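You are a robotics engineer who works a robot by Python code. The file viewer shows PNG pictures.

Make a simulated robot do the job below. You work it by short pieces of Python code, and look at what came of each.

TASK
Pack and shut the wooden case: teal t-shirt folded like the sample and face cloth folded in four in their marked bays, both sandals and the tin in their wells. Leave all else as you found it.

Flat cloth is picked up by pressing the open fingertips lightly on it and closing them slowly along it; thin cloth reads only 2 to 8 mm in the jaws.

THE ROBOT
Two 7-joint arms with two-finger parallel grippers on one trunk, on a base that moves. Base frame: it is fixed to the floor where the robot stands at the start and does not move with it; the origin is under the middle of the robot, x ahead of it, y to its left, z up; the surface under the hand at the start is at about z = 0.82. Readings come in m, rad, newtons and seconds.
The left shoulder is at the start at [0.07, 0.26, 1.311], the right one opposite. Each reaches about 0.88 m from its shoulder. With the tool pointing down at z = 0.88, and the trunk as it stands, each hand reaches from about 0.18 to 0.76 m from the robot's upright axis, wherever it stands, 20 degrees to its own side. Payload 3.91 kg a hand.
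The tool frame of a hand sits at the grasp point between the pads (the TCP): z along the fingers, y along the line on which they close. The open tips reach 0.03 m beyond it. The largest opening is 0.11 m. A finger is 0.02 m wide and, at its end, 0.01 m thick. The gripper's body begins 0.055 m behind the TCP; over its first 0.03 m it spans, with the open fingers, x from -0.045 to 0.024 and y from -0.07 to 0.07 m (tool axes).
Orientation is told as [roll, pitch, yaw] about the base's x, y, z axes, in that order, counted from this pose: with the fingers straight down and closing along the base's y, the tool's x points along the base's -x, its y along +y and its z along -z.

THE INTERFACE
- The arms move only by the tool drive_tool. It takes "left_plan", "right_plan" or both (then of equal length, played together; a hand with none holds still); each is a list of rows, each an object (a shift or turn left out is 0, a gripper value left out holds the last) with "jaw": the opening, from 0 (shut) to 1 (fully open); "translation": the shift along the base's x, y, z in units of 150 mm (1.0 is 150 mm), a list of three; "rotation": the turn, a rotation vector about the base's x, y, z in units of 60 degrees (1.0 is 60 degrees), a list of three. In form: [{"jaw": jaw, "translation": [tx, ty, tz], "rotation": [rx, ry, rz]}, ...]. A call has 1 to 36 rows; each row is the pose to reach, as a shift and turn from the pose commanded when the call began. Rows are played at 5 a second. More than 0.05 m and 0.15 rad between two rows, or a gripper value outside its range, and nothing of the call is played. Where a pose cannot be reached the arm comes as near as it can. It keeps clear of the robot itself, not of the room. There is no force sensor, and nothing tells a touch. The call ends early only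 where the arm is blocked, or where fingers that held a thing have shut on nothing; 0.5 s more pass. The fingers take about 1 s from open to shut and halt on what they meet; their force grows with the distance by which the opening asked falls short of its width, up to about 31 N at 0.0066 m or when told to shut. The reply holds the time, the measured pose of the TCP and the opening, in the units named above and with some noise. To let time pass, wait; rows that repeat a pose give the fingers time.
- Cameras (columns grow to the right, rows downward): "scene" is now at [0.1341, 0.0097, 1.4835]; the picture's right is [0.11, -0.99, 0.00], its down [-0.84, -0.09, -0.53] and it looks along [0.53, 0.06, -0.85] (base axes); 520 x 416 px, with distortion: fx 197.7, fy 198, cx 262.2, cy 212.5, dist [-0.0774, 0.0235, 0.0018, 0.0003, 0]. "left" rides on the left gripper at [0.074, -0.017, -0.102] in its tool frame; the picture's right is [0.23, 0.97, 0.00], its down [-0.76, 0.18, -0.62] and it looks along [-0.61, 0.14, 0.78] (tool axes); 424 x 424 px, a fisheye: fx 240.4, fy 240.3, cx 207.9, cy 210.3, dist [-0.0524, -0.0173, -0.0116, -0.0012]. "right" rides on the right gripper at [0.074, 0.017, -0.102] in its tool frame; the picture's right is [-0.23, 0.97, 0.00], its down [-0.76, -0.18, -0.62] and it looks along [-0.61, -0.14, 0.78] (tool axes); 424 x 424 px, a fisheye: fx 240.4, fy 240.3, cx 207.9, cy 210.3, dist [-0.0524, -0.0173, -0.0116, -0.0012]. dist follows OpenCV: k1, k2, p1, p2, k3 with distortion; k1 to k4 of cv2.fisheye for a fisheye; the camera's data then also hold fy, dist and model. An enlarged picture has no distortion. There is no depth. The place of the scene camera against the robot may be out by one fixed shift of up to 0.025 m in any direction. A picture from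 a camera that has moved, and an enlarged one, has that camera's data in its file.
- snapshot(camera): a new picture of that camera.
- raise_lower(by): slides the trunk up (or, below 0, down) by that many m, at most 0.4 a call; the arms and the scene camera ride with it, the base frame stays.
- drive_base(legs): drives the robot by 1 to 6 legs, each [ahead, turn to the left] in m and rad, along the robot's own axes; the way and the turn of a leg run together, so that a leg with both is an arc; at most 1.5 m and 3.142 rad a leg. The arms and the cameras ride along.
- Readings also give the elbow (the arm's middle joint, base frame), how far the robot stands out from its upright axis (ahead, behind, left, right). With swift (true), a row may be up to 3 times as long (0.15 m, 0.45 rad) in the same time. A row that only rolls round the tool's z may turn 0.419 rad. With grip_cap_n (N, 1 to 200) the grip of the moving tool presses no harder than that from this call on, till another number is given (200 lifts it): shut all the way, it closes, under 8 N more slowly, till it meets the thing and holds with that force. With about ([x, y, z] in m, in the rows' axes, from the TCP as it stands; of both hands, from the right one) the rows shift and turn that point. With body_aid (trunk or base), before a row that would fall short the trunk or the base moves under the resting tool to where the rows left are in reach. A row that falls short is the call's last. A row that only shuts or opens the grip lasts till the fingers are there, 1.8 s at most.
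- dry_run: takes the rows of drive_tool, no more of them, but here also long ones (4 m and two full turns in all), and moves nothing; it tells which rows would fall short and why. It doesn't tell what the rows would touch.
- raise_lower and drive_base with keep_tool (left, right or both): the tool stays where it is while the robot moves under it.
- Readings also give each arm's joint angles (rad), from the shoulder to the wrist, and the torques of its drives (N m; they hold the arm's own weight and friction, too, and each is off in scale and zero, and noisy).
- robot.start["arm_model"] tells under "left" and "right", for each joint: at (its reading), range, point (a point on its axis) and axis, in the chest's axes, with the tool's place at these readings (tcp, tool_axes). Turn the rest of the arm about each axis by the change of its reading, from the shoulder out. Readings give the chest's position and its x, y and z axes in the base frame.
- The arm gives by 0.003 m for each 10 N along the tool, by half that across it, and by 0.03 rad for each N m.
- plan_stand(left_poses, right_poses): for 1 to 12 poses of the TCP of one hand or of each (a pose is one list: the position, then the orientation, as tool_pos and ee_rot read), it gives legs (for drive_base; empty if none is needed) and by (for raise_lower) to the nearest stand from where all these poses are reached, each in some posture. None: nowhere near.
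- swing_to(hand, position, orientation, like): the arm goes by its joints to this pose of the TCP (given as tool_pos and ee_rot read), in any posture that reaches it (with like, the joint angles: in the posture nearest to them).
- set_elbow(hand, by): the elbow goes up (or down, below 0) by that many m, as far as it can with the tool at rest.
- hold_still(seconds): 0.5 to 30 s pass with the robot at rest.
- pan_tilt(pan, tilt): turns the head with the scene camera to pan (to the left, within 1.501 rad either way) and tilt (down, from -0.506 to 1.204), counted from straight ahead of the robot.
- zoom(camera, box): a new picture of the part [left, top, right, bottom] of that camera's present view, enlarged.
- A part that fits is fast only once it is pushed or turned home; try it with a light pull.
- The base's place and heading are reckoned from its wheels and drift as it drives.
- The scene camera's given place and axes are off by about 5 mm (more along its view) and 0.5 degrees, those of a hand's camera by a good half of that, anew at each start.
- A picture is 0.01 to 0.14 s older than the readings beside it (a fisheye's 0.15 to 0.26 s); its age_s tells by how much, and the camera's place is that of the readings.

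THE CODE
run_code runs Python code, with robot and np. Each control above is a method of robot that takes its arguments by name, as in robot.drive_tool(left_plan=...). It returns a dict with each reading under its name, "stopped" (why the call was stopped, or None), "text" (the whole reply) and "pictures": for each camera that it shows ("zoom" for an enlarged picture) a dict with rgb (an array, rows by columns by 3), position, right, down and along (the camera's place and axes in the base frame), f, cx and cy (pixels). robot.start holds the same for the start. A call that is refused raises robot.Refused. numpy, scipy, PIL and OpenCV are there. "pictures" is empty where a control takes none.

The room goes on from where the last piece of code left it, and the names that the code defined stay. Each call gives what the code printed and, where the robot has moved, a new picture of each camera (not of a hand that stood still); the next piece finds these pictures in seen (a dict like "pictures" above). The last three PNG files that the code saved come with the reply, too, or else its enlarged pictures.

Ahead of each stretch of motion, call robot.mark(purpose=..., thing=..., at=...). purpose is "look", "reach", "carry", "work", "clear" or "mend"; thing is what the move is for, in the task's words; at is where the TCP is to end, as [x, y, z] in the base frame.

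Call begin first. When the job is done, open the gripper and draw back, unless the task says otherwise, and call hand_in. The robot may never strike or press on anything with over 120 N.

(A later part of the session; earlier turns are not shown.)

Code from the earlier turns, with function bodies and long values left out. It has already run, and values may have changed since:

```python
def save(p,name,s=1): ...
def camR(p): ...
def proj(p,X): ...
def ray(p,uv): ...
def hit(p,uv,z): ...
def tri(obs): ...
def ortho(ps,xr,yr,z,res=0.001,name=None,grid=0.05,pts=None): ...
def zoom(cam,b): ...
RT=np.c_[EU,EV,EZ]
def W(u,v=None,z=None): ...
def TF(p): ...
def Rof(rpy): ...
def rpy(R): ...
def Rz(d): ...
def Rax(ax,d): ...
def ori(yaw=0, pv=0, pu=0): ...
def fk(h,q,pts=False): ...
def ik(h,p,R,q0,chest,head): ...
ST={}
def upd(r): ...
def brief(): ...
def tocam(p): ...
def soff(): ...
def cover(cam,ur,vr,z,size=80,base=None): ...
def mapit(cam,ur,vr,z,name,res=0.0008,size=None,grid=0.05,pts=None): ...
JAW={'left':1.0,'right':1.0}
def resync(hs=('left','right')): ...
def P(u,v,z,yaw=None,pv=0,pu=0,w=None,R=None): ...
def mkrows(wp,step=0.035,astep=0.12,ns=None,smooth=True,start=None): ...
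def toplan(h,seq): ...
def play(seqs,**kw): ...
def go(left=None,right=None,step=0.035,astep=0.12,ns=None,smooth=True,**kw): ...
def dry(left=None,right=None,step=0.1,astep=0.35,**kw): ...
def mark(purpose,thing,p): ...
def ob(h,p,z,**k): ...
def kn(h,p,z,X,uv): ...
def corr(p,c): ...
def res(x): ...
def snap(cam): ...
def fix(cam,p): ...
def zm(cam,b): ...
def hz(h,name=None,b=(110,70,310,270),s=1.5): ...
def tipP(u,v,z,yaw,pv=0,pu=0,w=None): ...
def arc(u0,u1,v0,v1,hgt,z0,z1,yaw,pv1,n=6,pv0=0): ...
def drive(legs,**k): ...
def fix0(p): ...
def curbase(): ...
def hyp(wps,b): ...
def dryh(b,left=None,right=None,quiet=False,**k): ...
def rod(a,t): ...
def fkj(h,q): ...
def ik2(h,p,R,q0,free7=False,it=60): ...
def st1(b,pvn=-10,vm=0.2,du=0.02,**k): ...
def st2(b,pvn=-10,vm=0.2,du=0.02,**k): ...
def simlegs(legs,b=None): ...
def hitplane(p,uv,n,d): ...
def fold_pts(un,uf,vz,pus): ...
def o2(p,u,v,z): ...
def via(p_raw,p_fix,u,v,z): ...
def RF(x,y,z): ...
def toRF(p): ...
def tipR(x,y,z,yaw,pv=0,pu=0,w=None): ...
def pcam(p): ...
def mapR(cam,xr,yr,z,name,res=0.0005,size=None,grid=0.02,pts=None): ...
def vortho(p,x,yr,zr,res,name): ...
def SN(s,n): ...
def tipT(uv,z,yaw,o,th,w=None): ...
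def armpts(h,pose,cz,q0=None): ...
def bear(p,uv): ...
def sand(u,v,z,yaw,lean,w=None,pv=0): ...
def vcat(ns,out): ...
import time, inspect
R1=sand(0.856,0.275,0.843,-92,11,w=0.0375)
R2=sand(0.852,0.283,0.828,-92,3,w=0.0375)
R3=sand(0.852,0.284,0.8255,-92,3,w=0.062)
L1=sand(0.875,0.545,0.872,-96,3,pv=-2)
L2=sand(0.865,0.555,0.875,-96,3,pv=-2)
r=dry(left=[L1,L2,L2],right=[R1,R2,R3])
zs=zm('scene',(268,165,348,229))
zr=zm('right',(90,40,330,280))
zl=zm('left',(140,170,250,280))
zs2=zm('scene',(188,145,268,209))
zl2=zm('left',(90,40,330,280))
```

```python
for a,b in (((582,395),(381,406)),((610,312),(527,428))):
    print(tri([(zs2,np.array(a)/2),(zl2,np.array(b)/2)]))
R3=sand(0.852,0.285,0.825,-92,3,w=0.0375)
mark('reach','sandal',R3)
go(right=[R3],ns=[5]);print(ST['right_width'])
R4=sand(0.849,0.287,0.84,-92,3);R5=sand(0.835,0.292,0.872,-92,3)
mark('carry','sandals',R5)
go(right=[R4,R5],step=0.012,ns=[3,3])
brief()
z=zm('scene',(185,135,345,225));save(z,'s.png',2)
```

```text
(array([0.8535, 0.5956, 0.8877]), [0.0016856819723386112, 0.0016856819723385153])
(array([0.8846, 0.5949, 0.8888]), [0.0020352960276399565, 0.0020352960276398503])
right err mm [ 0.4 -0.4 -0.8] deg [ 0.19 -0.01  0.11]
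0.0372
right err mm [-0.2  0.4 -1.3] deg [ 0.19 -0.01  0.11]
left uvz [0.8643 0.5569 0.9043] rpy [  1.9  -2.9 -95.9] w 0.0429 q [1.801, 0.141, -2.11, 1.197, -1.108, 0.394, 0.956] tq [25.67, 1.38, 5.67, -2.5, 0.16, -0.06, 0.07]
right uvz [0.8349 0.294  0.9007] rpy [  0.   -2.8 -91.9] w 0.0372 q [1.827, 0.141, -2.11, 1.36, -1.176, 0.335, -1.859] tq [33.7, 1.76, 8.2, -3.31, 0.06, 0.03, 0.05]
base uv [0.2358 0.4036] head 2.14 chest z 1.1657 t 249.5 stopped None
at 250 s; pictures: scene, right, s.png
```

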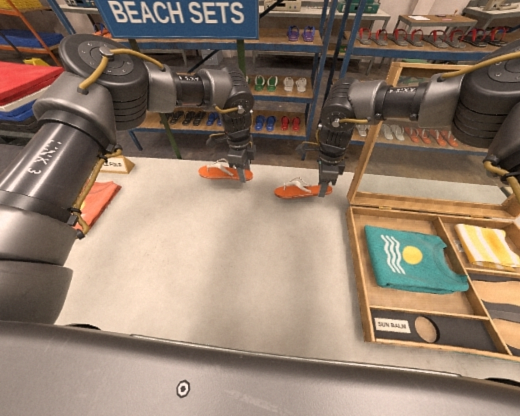

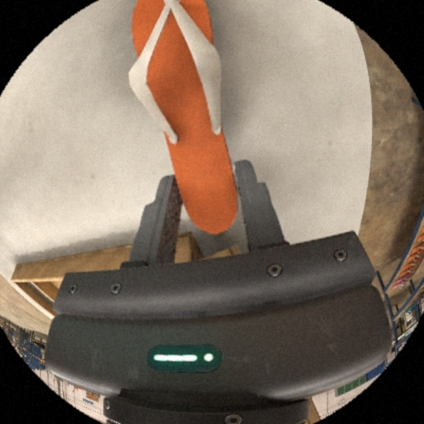

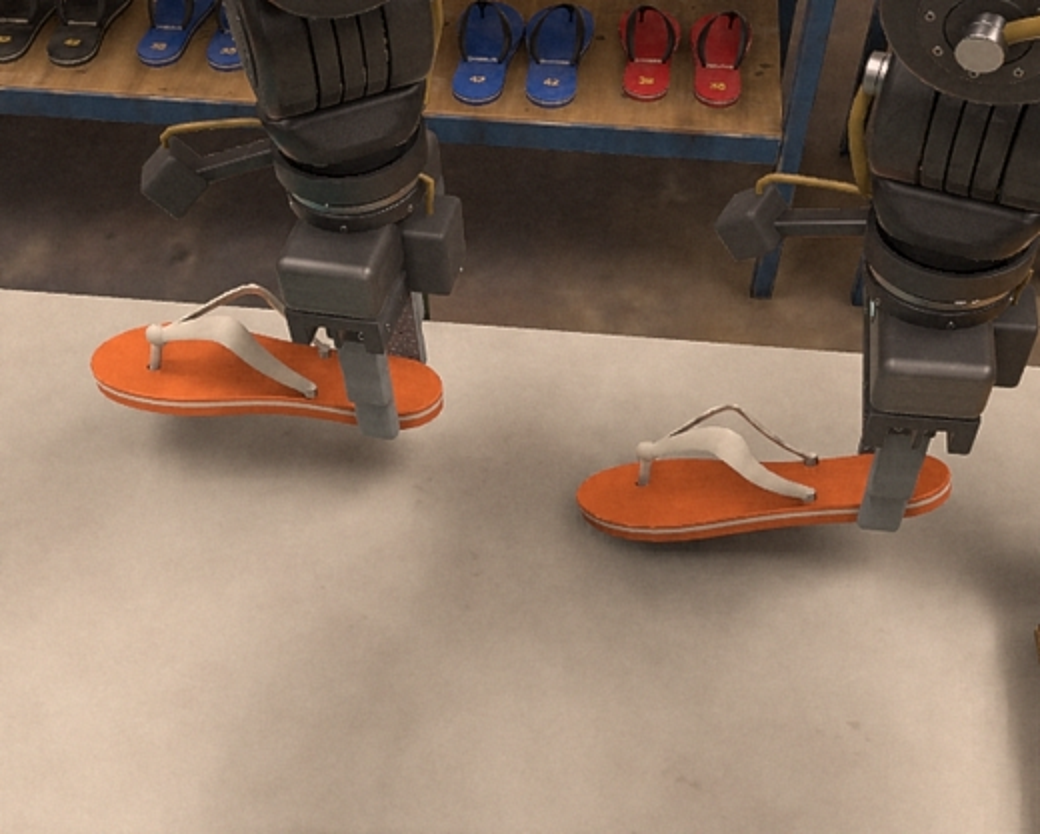

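```python
for z in (0.855,0.865):
    print(z,hit(zr,np.array([[130,380],[537,290],[200,445],[500,370]])/2,z))
print(tri([(zs,np.array([452,188])/2),(zr,np.array([500,300])/2)]))
ortho([zr],(0.79,0.91),(0.23,0.40),0.834,0.0002,'o1.png',0.02,None)
ortho([zs],(0.79,0.91),(0.23,0.46),0.834,0.00025,'o2.png',0.02,None)
```

```text
0.855 [[0.8214 0.352  0.855 ]
 [0.889  0.3474 0.855 ]
 [0.8272 0.3389 0.855 ]
 [0.8817 0.3374 0.855 ]]
0.865 [[0.8267 0.3536 0.865 ]
 [0.8875 0.3494 0.865 ]
 [0.8319 0.3418 0.865 ]
 [0.8809 0.3405 0.865 ]]
(array([0.8813, 0.3514, 0.8758]), [0.00026923605250077045, 0.00026923605250085247])
at 250 s; pictures: o1.png, o2.png
```

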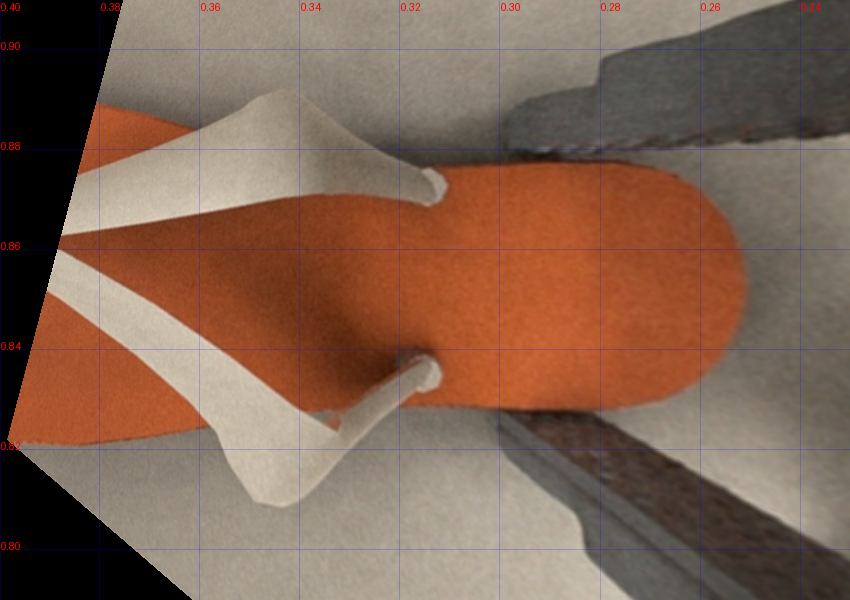

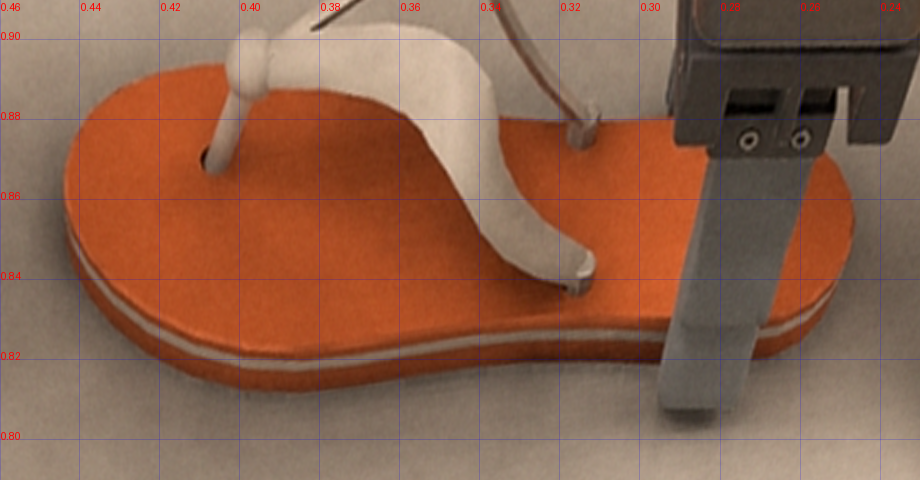

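```python
R1=sand(0.835,0.287,0.827,-92,3,w=0.0375);R2=sand(0.835,0.288,0.826,-92,3,w=0.068);R3=sand(0.8365,0.322,0.825,-92,2,w=0.068)
mark('mend','sandal',R3)
go(right=[R1,R2,R3],step=0.015,ns=[4,3,3])
zr=zm('right',(90,40,330,280))
ortho([zr],(0.775,0.895),(0.23,0.42),0.834,0.0002,'o1.png',0.02,None)
z=zm('scene',(258,165,348,237));save(z,'s.png',2)
```

```text
right err mm [-0.1  0.4 -0.9] deg [ 0.22 -0.12  0.  ]
at 252 s; pictures: scene, right, o1.png, s.png
```

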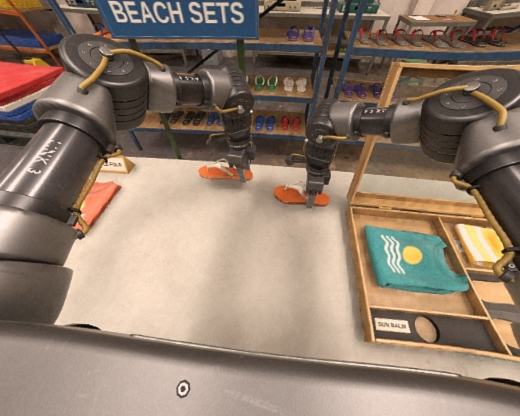

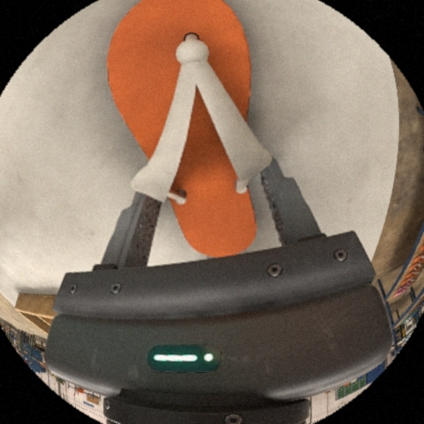

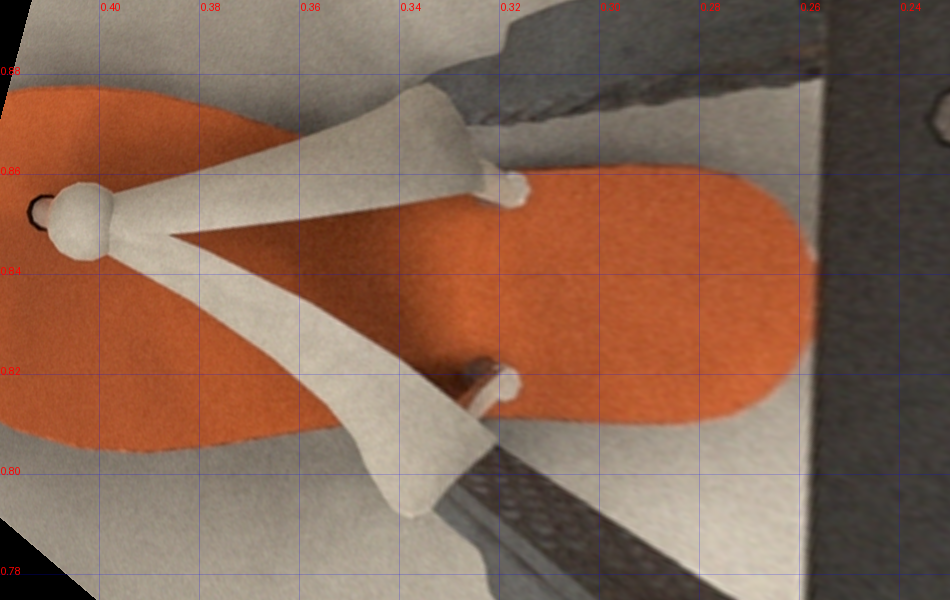

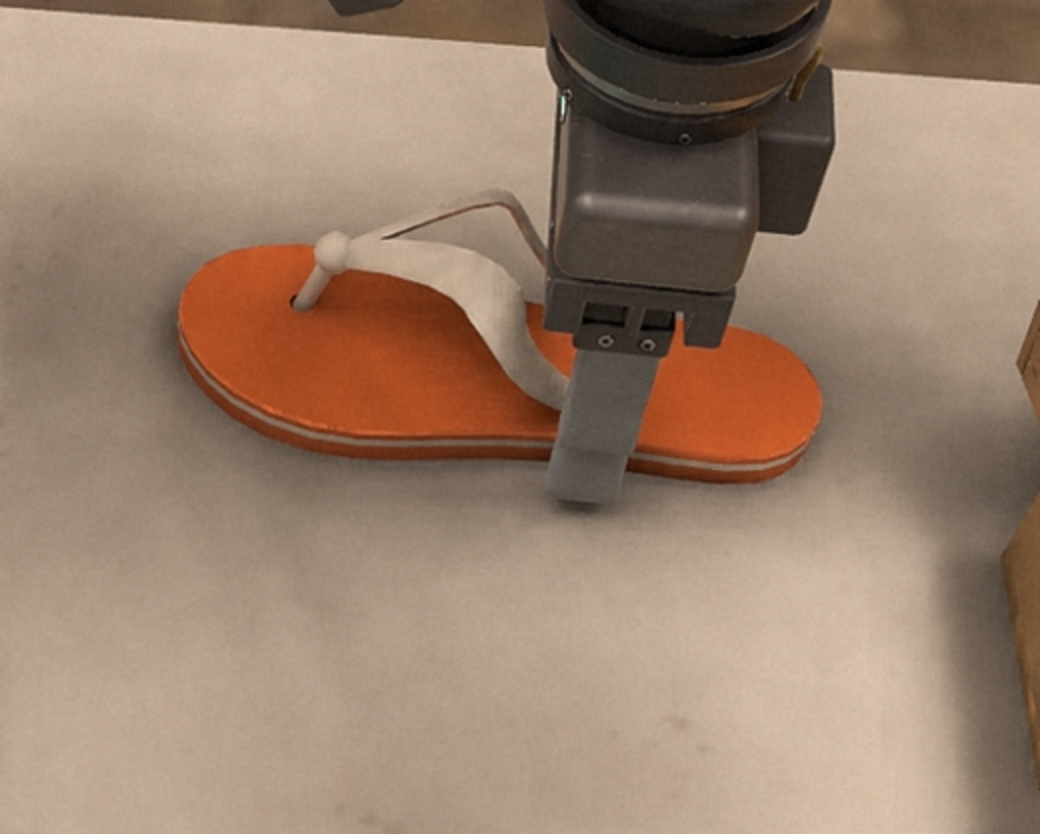

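```python
R3=sand(0.836,0.324,0.825,-92,2,w=0.036)
mark('reach','sandal',R3)
go(right=[R3],ns=[5]);print(ST['right_width'])
R4=sand(0.834,0.324,0.84,-92,2);R5=sand(0.822,0.324,0.875,-92,2)
mark('carry','sandals',R5)
go(right=[R4,R5],step=0.012,ns=[3,3])
brief()
z=zm('scene',(185,135,345,225));save(z,'s.png',2)
```

```text
right err mm [ 0.4 -0.2 -1. ] deg [ 0.22 -0.01 -0.  ]
0.0369
right err mm [ 0.2  0.3 -1.2] deg [ 0.22 -0.01 -0.  ]
left uvz [0.8643 0.5569 0.9043] rpy [  1.9  -2.9 -95.9] w 0.0429 q [1.801, 0.141, -2.108, 1.199, -1.108, 0.394, 0.956] tq [26.13, 1.1, 5.77, -2.51, 0.12, -0.05, 0.12]
right uvz [0.8222 0.3253 0.9038] rpy [  0.   -1.8 -92. ] w 0.0378 q [1.82, 0.105, -2.063, 1.379, -1.189, 0.323, -1.796] tq [32.94, 0.76, 7.74, -3.66, 0.08, 0.06, 0.04]
base uv [0.2358 0.4036] head 2.14 chest z 1.1657 t 256.1 stopped None
at 256 s; pictures: scene, right, s.png
```

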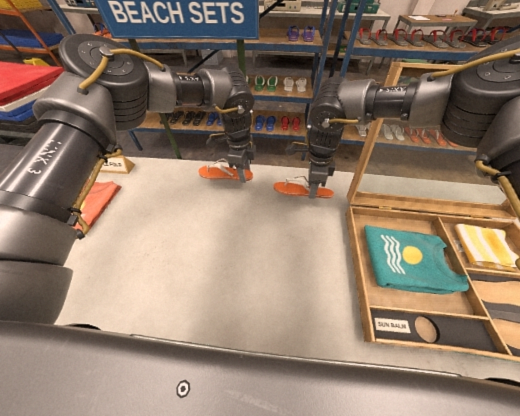

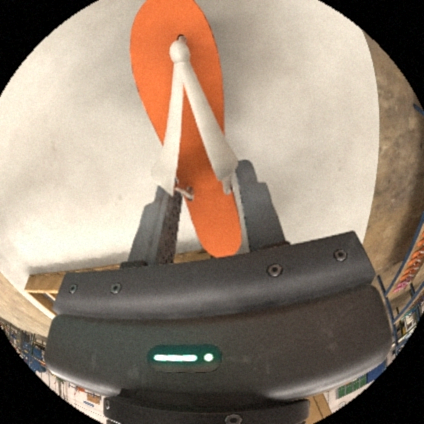

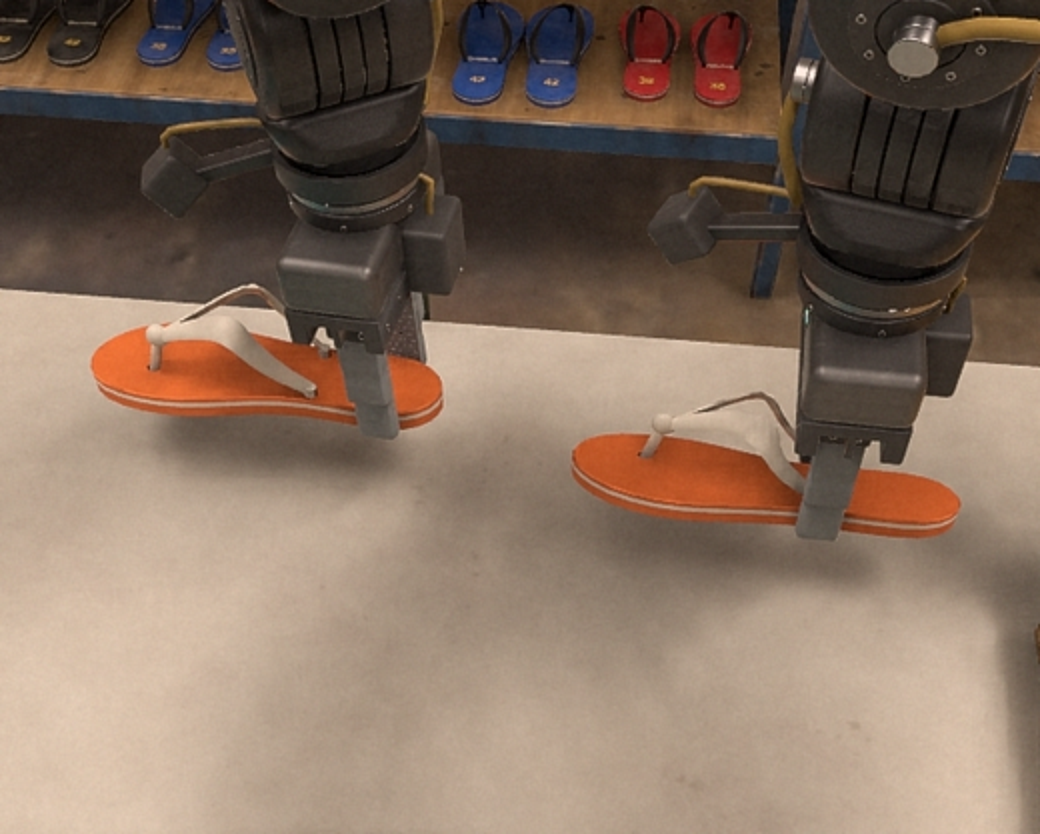

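```python
mark('carry','sandals',(0.864,0.557,1.05))
upd(robot.raise_lower(by=0.145));resync()
brief();print(JAW)
```

```text
left uvz [0.8647 0.5566 1.0486] rpy [  1.9  -2.9 -95.9] w 0.0429 q [1.803, 0.141, -2.108, 1.199, -1.112, 0.396, 0.956] tq [26.2, 1.3, 5.97, -2.56, 0.09, 0.08, 0.06]
right uvz [0.8222 0.3249 1.0481] rpy [  0.   -1.8 -92. ] w 0.0378 q [1.829, 0.105, -2.072, 1.386, -1.182, 0.33, -1.791] tq [34.16, 2.03, 8.05, -3.63, -0.01, 0.01, 0.03]
base uv [0.2359 0.4036] head 2.14 chest z 1.3087 t 258.5 stopped None
{'left': np.float64(0.37272727272727274), 'right': np.float64(0.32727272727272727)}
at 259 s; pictures: scene, right, left
```

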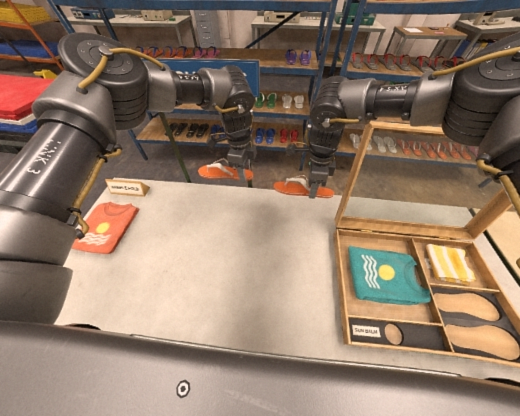

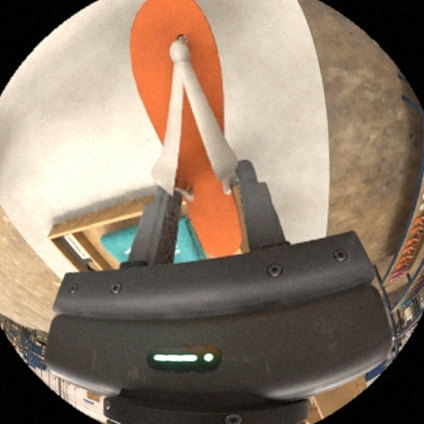

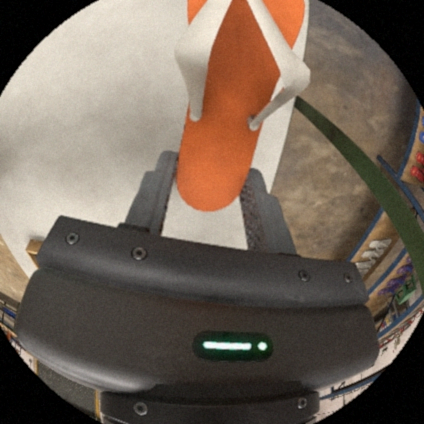

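```python
def rel(b,a,l,z,yaw,lean=2,pv=0,w=None):
    h=np.radians(b[2]);return sand(b[0]+a*np.cos(h)-l*np.sin(h),b[1]+a*np.sin(h)+l*np.cos(h),z,yaw+b[2],lean,w=w,pv=pv)
for b in [(0.15,-0.06,0),(0.12,-0.06,0),(0.14,0.0,-10),(0.11,0.0,-10),(0.14,0.06,-20),(0.17,-0.06,0)]:
    Lc=[rel(b,0.48,0.17,0.98,-170),rel(b,0.36,0.17,0.95,-255)];Rc=[rel(b,0.5,-0.15,0.98,-170),rel(b,0.40,-0.25,0.95,-255)]
    a=dryh(b,left=Lc+[sand(0.469,-0.154,0.9,-270,2),sand(0.469,-0.154,0.835,-270,2)],right=Rc+[rel(b,0.4,-0.36,0.95,-255)]*2,quiet=True,step=0.09)
    c=dryh(b,left=Lc+[rel(b,0.36,0.35,0.95,-255)]*6,right=Rc+[sand(0.562,-0.193,0.835,-270,2),sand(0.45,-0.19,0.92,-270,2),sand(0.347,-0.186,0.9,-270,0),sand(0.347,-0.186,0.825,-270,0),sand(0.4,-0.1,0.92,-270,0),sand(0.451,0.036,0.835,-270,0)],quiet=False,step=0.09)
    print(b,a,c)
```

```text
(0.15, -0.06, 0) 20 rows: right hand would fall short: row 15 (row 15: joint 3, 4 at its end; short by 0.045 m and 0.017 rad; another posture of the arm reaches the last pose)
(0.15, -0.06, 0) True False
(0.12, -0.06, 0) 20 rows: right hand would fall short: row 15 (row 15: joint 3, 4 at its end; short by 0.005 m and 0.0 rad; another posture of the arm reaches the last pose)
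(0.12, -0.06, 0) True False
(0.14, 0.0, -10) 21 rows: right hand would fall short: row 16 (row 16: joint 3, 4 at its end; short by 0.013 m and 0.0 rad; another posture of the arm reaches the last pose)
(0.14, 0.0, -10) True False
(0.11, 0.0, -10) 21 rows: every row is in reach
(0.11, 0.0, -10) True True
(0.14, 0.06, -20) 21 rows: every row is in reach
(0.14, 0.06, -20) True True
(0.17, -0.06, 0) 20 rows: right hand would fall short: row 14, 15, 16 (row 14: joint 3, 4 at its end; short by 0.023 m and 0.0 rad; another posture of the arm reaches the last pose)
(0.17, -0.06, 0) True False
at 259 s; pictures: scene
```

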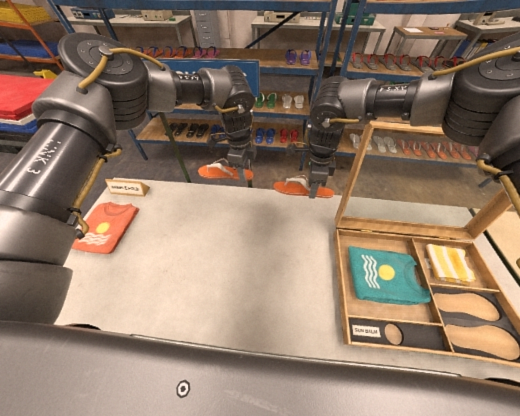

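```python
z=zm('scene',(325,105,520,261));save(z,'s.png',2)
print({k:ST[k] for k in ST if 'stand' in k or 'elbow' in k})
HU,HZ=0.79,0.86
def lidP(th,r,n,v,phi=0,tilt=0,sg=1,w=None):
    t=np.radians(th);er=np.array([-np.cos(t),0,np.sin(t)]);en=np.array([np.sin(t),0,np.cos(t)]);ev=np.array([0,1.,0])
    f=np.radians(phi);a=np.radians(tilt)
    d0=-ev*np.cos(f)-er*np.sin(f);d=d0*np.cos(a)-en*np.sin(a);y=sg*(en*np.cos(a)+d0*np.sin(a))
    R=RT@np.c_[np.cross(y,d),y,d]
    tip=np.array([HU,v,HZ])+r*er+n*en
    return (tip-0.03*d,R,None if w is None else w/0.11)
b=(0.14,0.06,-20)
for sg in (1,-1):
  for phi in (0,25,45):
    pre=[rel(b,0.48,0.17,0.98,-170),rel(b,0.36,0.17,0.95,-255),sand(0.65,0.32,1.1,-270 if sg==1 else -200,-30)]
    seq=[lidP(106,0.33,0.02,0.23,phi,0,sg)]+[lidP(t,0.33,0.02,0.17,phi,tl,sg) for t,tl in((106,0),(85,0),(60,0),(40,0),(20,10),(3,30))]
    print(sg,phi,np.round(TF(seq[0][1][:,0]),2),end=' ');dryh(b,left=pre+seq,step=0.14)
```

```text
{'left_elbow': [0.781, 0.58, 1.381], 'right_elbow': [0.703, 0.026, 1.391], 'stands out': [0.69, 0.28, 0.37, 0.35]}
1 0 [-0.28  0.   -0.96] (0.14, 0.06, -20) 31 rows: left hand would fall short: row 15, 16 (row 15: joint 7 at its end; short by 0.002 m and 0.279 rad; another posture of the arm reaches the last pose)
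1 25 [-0.25  0.42 -0.87] (0.14, 0.06, -20) 29 rows: left hand would fall short: row 14, 15, 27, 28, 29 (row 14: joint 7 at its end; short by 0.002 m and 0.489 rad; another posture of the arm reaches the last pose)
1 45 [-0.19  0.71 -0.68] (0.14, 0.06, -20) 29 rows: left hand would fall short: row 14, 15, 26, 27, 28, 29 (row 14: joint 7 at its end; short by 0.002 m and 0.419 rad; another posture of the arm reaches the last pose)
-1 0 [ 0.28 -0.    0.96] (0.14, 0.06, -20) 29 rows: left hand would fall short: row 11, 12, 13, 14, 15, 24, 25 (row 11: joint 3, 4 at its end; short by 0.02 m and 0.087 rad; another posture of the arm reaches the last pose)
-1 25 [ 0.25 -0.42  0.87] (0.14, 0.06, -20) 26 rows: left hand would fall short: row 11, 12, 13, 14, 15, 24, 25, 26 (row 11: joint 3, 4 at its end; short by 0.02 m and 0.087 rad; another posture of the arm reaches the last pose)
-1 45 [ 0.19 -0.71  0.68] (0.14, 0.06, -20) 26 rows: left hand would fall short: row 11, 12, 13, 14, 15, 23, 24, 25, 26 (row 11: joint 3, 4 at its end; short by 0.02 m and 0.087 rad; another posture of the arm reaches the last pose)
at 259 s; pictures: scene, s.png
```

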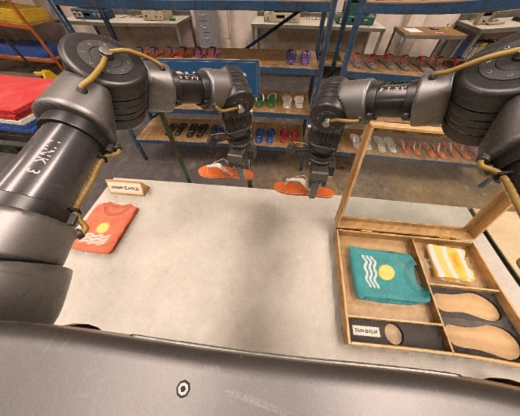

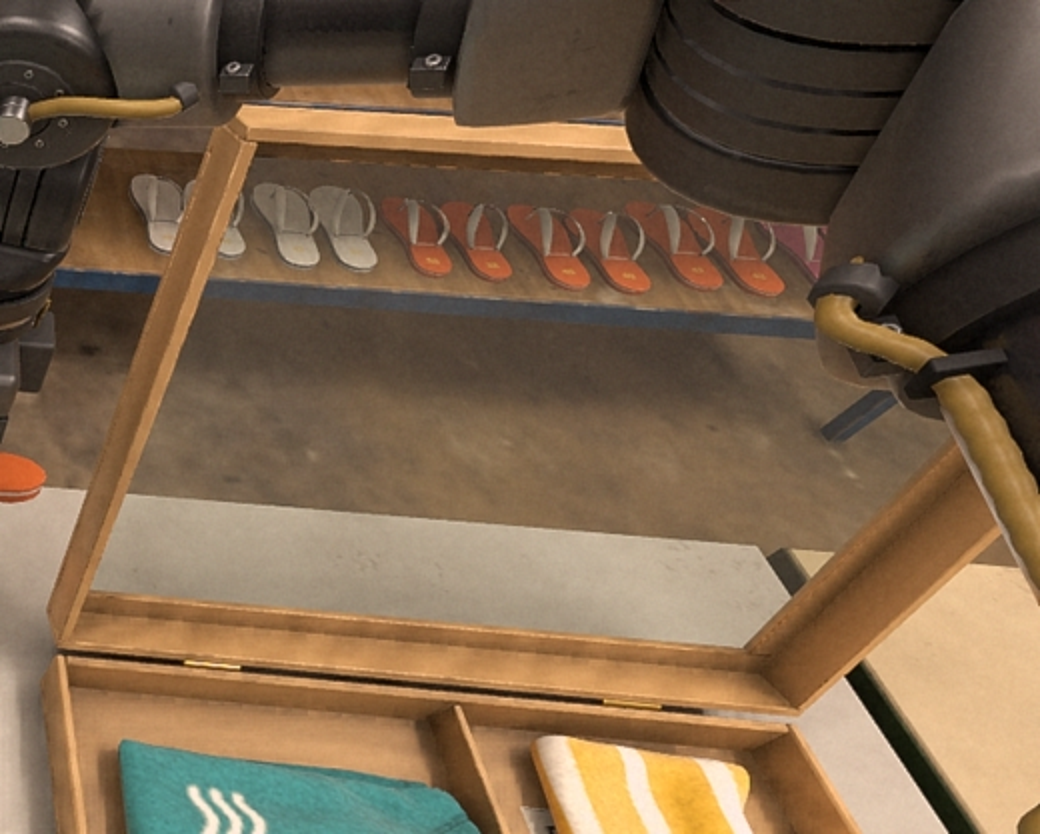

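```python
b0=curbase()
Lc=[rel(b0,0.52,0.17,1.005,-170,3),rel(b0,0.39,0.14,0.98,-250,3)]
Rc=[rel(b0,0.52,-0.17,1.01,-170,2),rel(b0,0.41,-0.28,1.0,-250,2)]
r=dry(left=Lc,right=Rc);print(r['text'][:300])
legs=[[-0.2,0],[0,np.radians(-75)],[0.352,0],[0,np.radians(53)]]
print(simlegs(legs))
if 'every row' in r['text']:
    mark('carry','sandals',(0.469,-0.154,0.87))
    go(left=Lc,right=Rc,step=0.03,astep=0.12)
    brief()
```

```text
8 rows: every row is in reach
every row is in reach
[(np.float64(0.038), np.float64(0.396), np.float64(2.2)), (np.float64(0.038), np.float64(0.396), np.float64(-72.8)), (np.float64(0.142), np.float64(0.06), np.float64(-72.8)), (np.float64(0.142), np.float64(0.06), np.float64(-19.8))]
STOPPED stopped in row 21 (right hand): the held thing left the tool; the commanded pose is now the measured one
time: 263.1
left_tool_pos: [0.7502, 0.4503, 1.0197]
left_ee_rot: [0.003, -0.052, 2.175]
left_width: 0.0429
left_joint angles: [1.906, 0.284, -2.178, 2.093, -1.007, 0.087, -0.682]
left_joint torques: [19.7, 0.3, 5.61, -0.8, 0.03, 0.08, 0.16]
left_elbow: [0.772, 0.636, 1.415]
right_tool_pos: [0.713, 0.0511, 1.0337]
right_ee_rot: [-0.005, -0.038, 2.175]
right_width: 0.0359
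right_joint angles: [1.801, 0.651, -1.967, 2.101, -1.232, 0.059, 0.677]
right_joint torques: [26.26, -3.06, 8.76, -1.29, 0.17, 0.07, 0.0]
right_elbow: [0.619, -0.159, 1.371]
left joints allow a turn about the tool's z of: [2.269, -3.665]
right joints allow a turn about the tool's z of: [2.269, -3.665]
trunk travel left (down, up): [-0.82, 0.12]
robot x, y, heading: [0.3029, 0.356, -0.139]
stands out: [0.52, 0.28, 0.42, 0.54]
chest position: [0.3035, 0.3557, 1.3098]
chest axes: [[0.9905, -0.1376, 0.0003], [0.1376, 0.9905, 0.0003], [-0.0003, -0.0003, 1.0]]
head pan, tilt: [0.099, 0.948]
stopped in row 21 (right hand): the held thing left the tool; the commanded pose is now the measured one
left err mm [0. 0. 0.] deg [-0.  0. -0.]
right err mm [0. 0. 0.] deg [ 0. -0.  0.]
left uvz [0.6596 0.5749 1.0197] rpy [  0.2  -3.  134.7] w 0.0429 q [1.906, 0.284, -2.178, 2.093, -1.007, 0.087, -0.682] tq [19.7, 0.3, 5.61, -0.8, 0.03, 0.08, 0.16]
right uvz [0.693  0.1753 1.0337] rpy [ -0.3  -2.2 134.7] w 0.0359 q [1.801, 0.651, -1.967, 2.101, -1.232, 0.059, 0.677] tq [26.26, -3.06, 8.76, -1.29, 0.17, 0.07, 0.0]
base uv [0.2358 0.4036] head 2.14 chest z 1.3098 t 263.1 stopped stopped in row 21 (right hand): the held thing left the tool; the commanded pose is now the measured one
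at 263 s; pictures: scene, right, left
```

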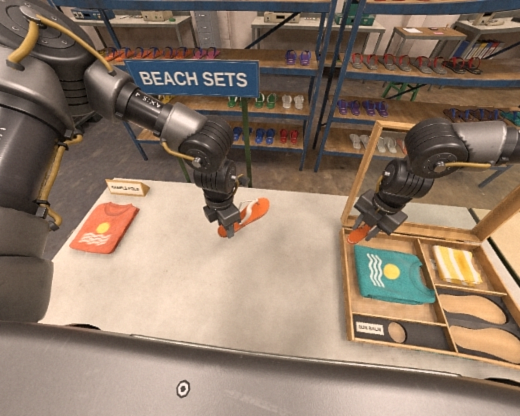

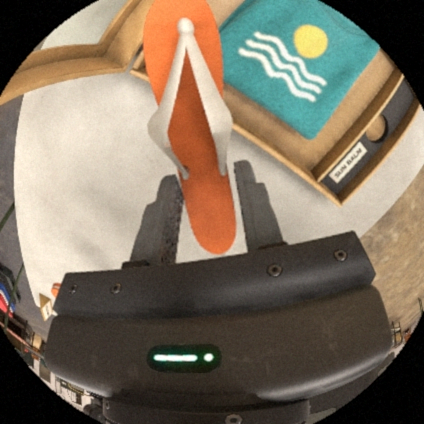

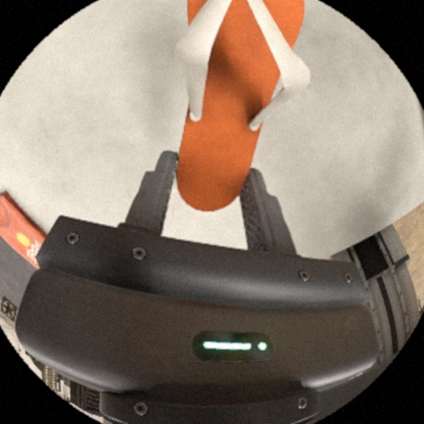

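```python
z=zm('scene',(320,150,440,270));save(z,'s.png',2)
pr=snap('right');save(pr,'h.png',2)
ps=snap('scene');save(ps,'s2.png',2)
```

```text
at 263 s; pictures: s.png, h.png, s2.png
```

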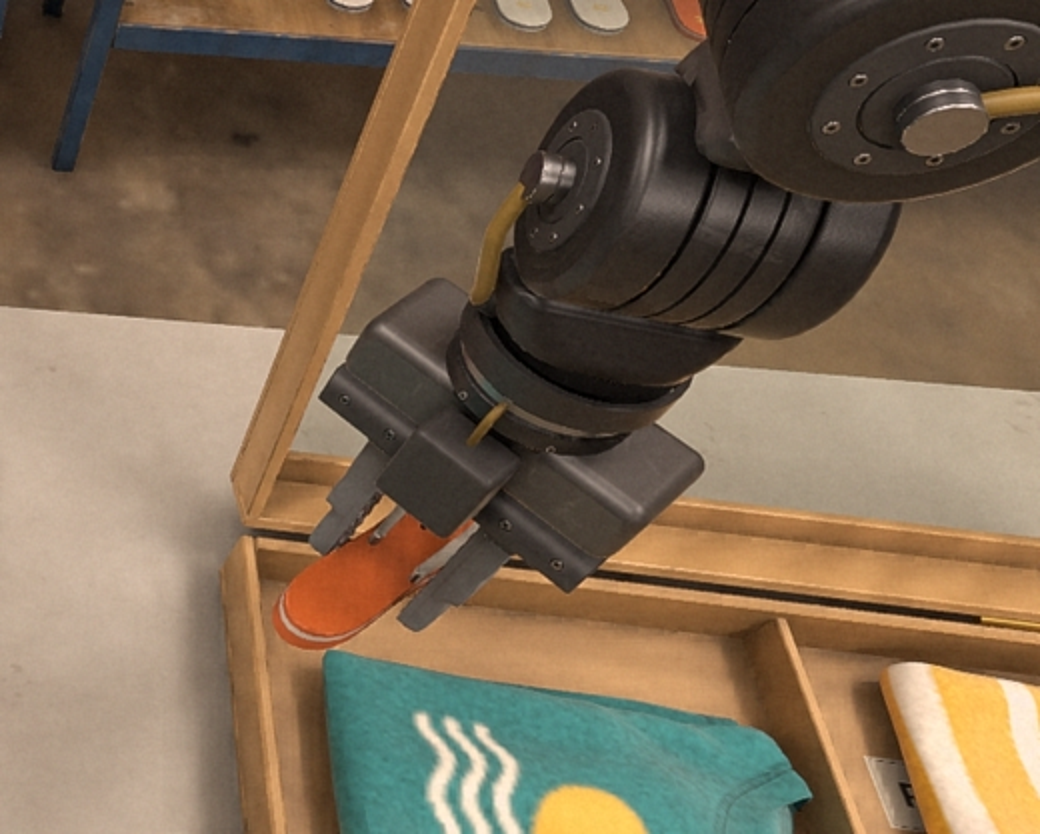

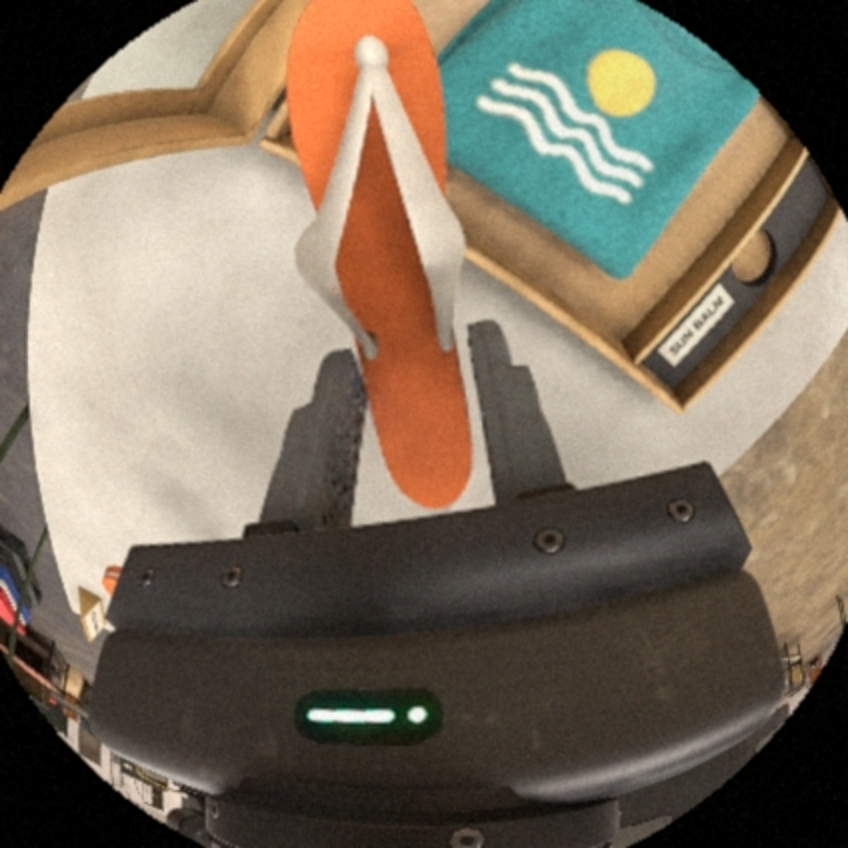

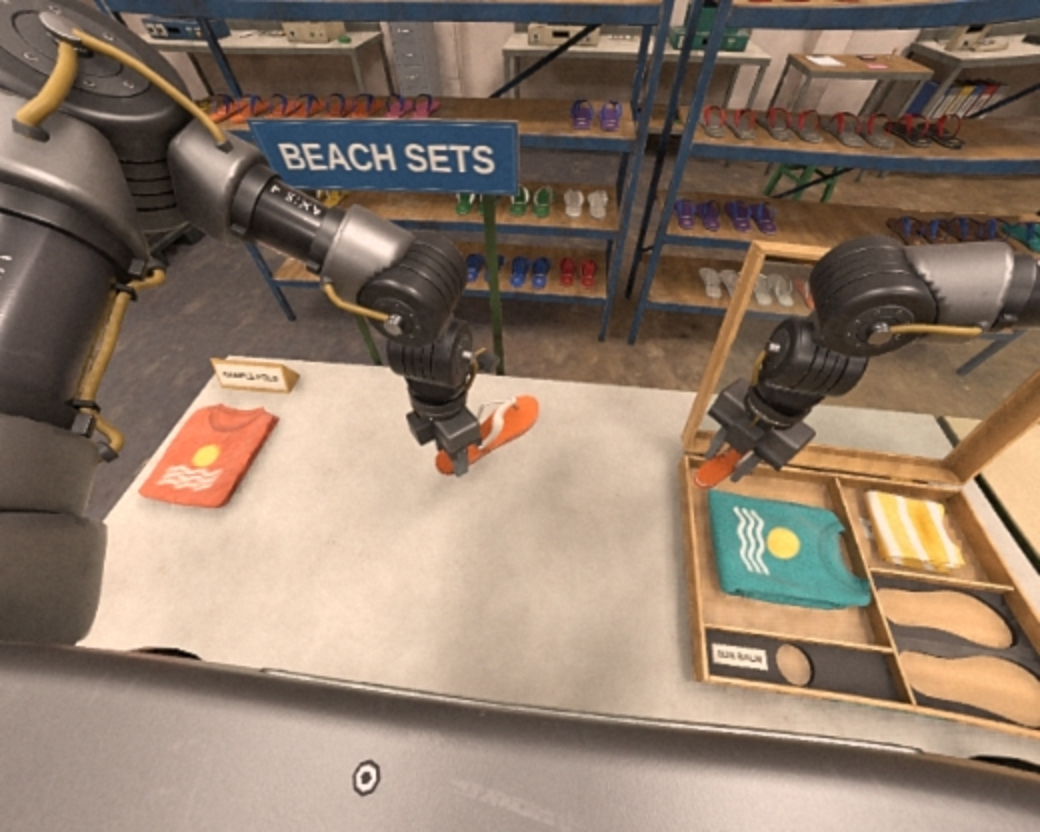

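```python
zs=zm('scene',(342,212,392,252));save(zs,'s.png',2)
zr=zm('right',(140,110,280,260));save(zr,'h.png',2)
zl=zm('left',(0,60,200,260));save(zl,'l.png',1.5)
print(zs['rgb'].shape,zr['rgb'].shape,JAW)
```

```text
(417, 520, 3) (424, 424, 3) {'left': np.float64(0.37272727272727274), 'right': np.float64(0.32727272727272727)}
at 263 s; pictures: s.png, h.png, l.png
```

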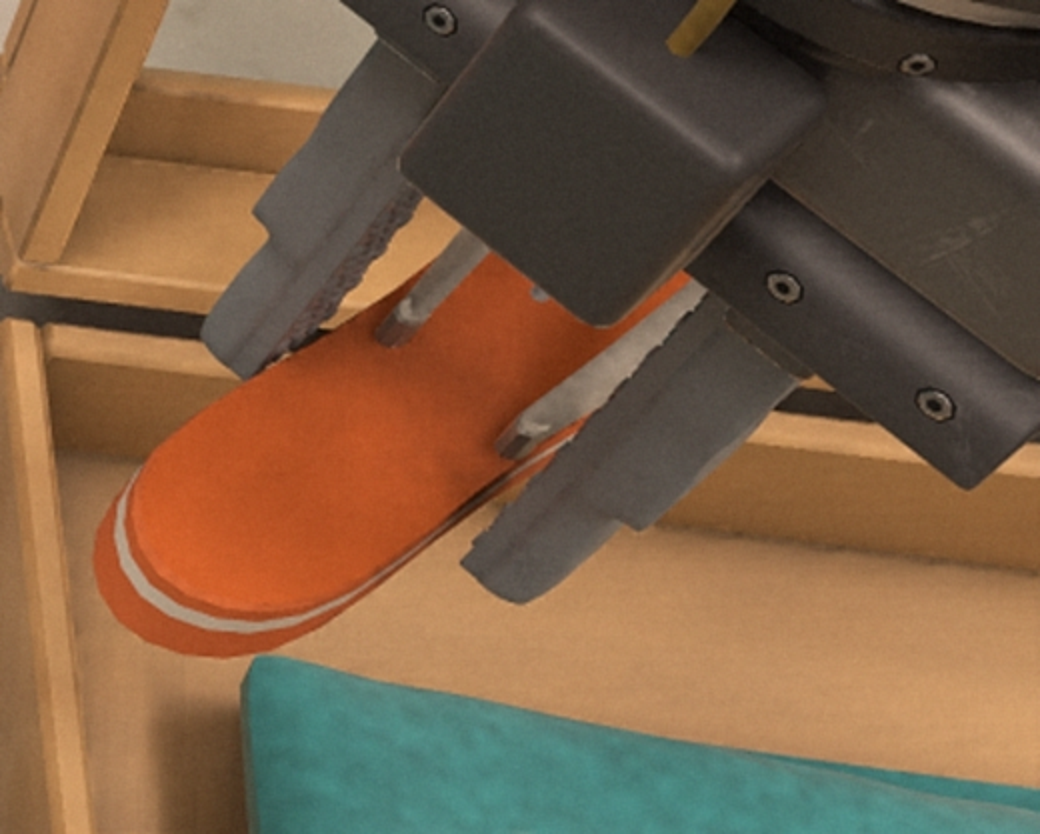

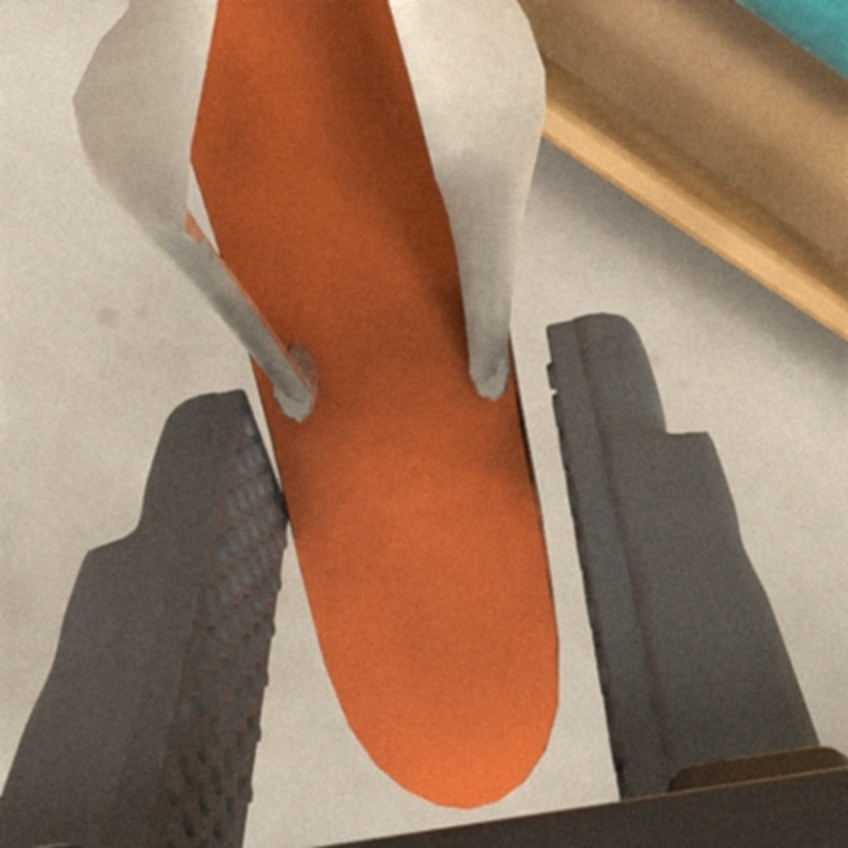

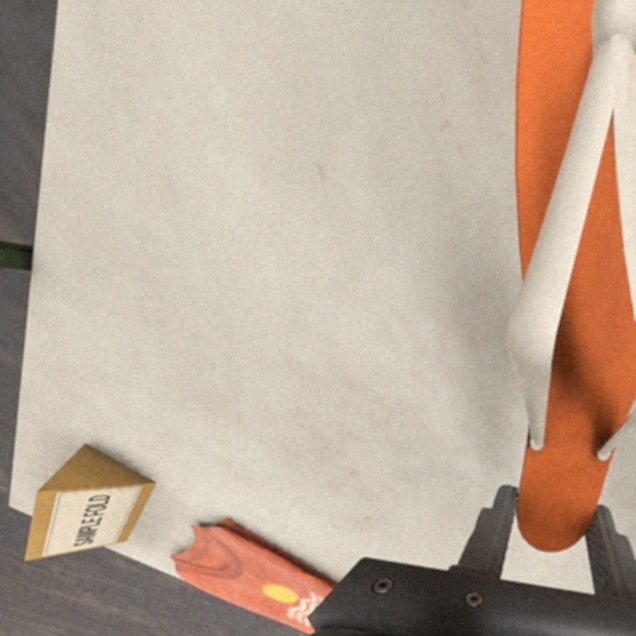

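```python
Rr=Rof(ST['right_ee_rot']);pt=TF(ST['right_tool_pos']);Rt=RT.T@Rr
def intool(X): return Rt.T@(X-pt)
for a,b in (((405,310),(296,404)),((525,428),(490,381)),((160,582),(465,806))):
    X,e=tri([(zs,np.array(a)/2),(zr,np.array(b)/2)]);print(X,e,intool(X))
# fingertip corners as a check
for a,b in (((245,378),(287,520)),((462,562),(565,440))):
    X,e=tri([(zs,np.array(a)/2),(zr,np.array(b)/2)]);print('tip',X,e,intool(X))
print(pt)
pr=snap('right')
print(hit(ps,np.array([[700,679],[684,457]])/2,0.858),hit(ps,np.array([[700,679]])/2,0.82))
```

```text
[0.7102 0.1736 1.0162] [0.0014585310509430231, 0.0014585310509427731] [ 0.014  -0.0109  0.017 ]
[0.693  0.1596 1.0158] [0.0007553863365152671, 0.0007553863365151308] [0.0118 0.0112 0.0174]
[0.658  0.2171 1.0198] [0.00033002784172974937, 0.00033002784172967483] [-0.0537 -0.0045  0.016 ]
tip [0.7008 0.1947 1.0075] [0.0013933964750898543, 0.0013933964750897146] [-0.0073 -0.019   0.0266]
tip [0.676  0.1668 1.0049] [0.0005715873092206205, 0.0005715873092206583] [-0.0048  0.0183  0.0289]
[0.693  0.1753 1.0337]
[[0.4316 0.1808 0.858 ]
 [0.802  0.1731 0.858 ]] [[0.435  0.1666 0.82  ]]
at 263 s; pictures: none, as the robot has not moved
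```

```python
b0=curbase()
Lc=[rel(b0,0.39,0.14,0.98,-250,3,w=0.041)]
Rc=[rel(b0,0.405,-0.27,1.0,-250,-4,w=0.0325)]
r=dry(left=Lc,right=Rc);print(r['text'][:300])
mark('carry','sandals',(0.469,-0.154,0.87))
r=go(left=Lc,right=Rc,step=0.015,astep=0.08)
brief()
if not r['stopped']:
    legs=[[-0.19,0],[0,np.radians(-76.5)],[0.36,0],[0,np.radians(54.3)]]
    print(simlegs(legs))
    save(snap('right'),'h.png',1.5)
```

```text
2 rows: every row is in reach
every row is in reach
left err mm [ 0.3  0.8 -0.4] deg [ 0.04  0.14 -0.1 ]
right err mm [0.5 0.5 0.3] deg [-0.16  0.06 -0.11]
left uvz [0.6217 0.5576 1.0096] rpy [  0.1  -3.1 112.1] w 0.0429 q [1.888, 0.209, -2.169, 2.21, -1.007, -0.007, -0.902] tq [20.1, 1.04, 5.11, -0.14, -0.07, 0.14, 0.04]
right uvz [0.6511 0.1515 1.0302] rpy [  0.1   4.1 112.1] w 0.0334 q [1.861, 0.644, -2.066, 2.304, -1.248, -0.056, 1.25] tq [24.25, -3.07, 7.96, -0.61, -0.2, 0.05, 0.08]
base uv [0.2359 0.4036] head 2.14 chest z 1.3095 t 264.8 stopped None
[(np.float64(0.047), np.float64(0.397), np.float64(2.2)), (np.float64(0.047), np.float64(0.397), np.float64(-74.3)), (np.float64(0.144), np.float64(0.05), np.float64(-74.3)), (np.float64(0.144), np.float64(0.05), np.float64(-20.0))]
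at 265 s; pictures: scene, right, left, h.png
```

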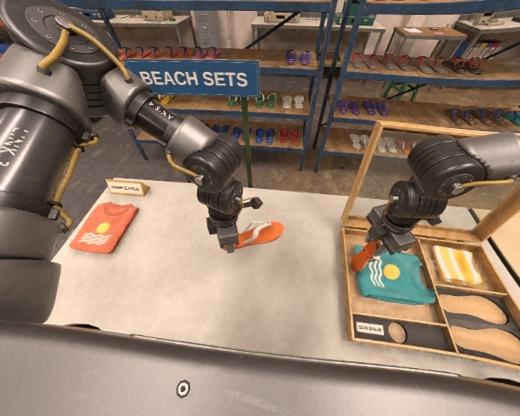

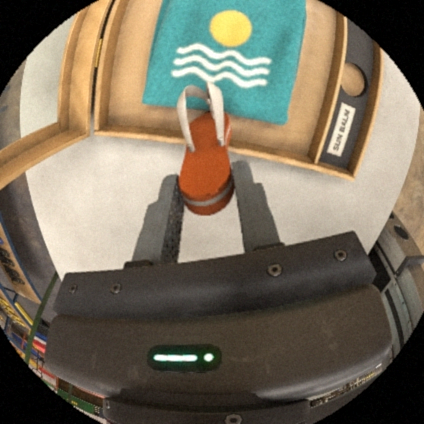

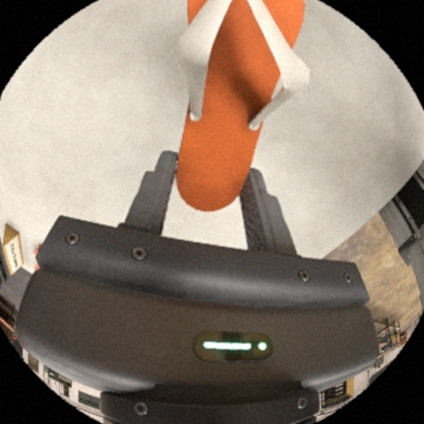

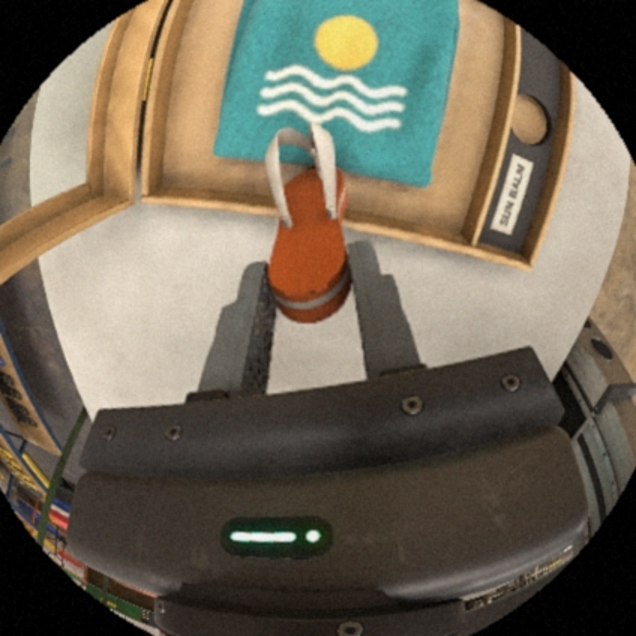

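```python
zs=zm('scene',(335,222,410,282));save(zs,'s.png',2)
zr=zm('right',(130,70,280,230));save(zr,'h.png',2)
zl=zm('left',(230,0,424,194));save(zl,'l.png',1.5)
```

```text
at 265 s; pictures: s.png, h.png, l.png
```

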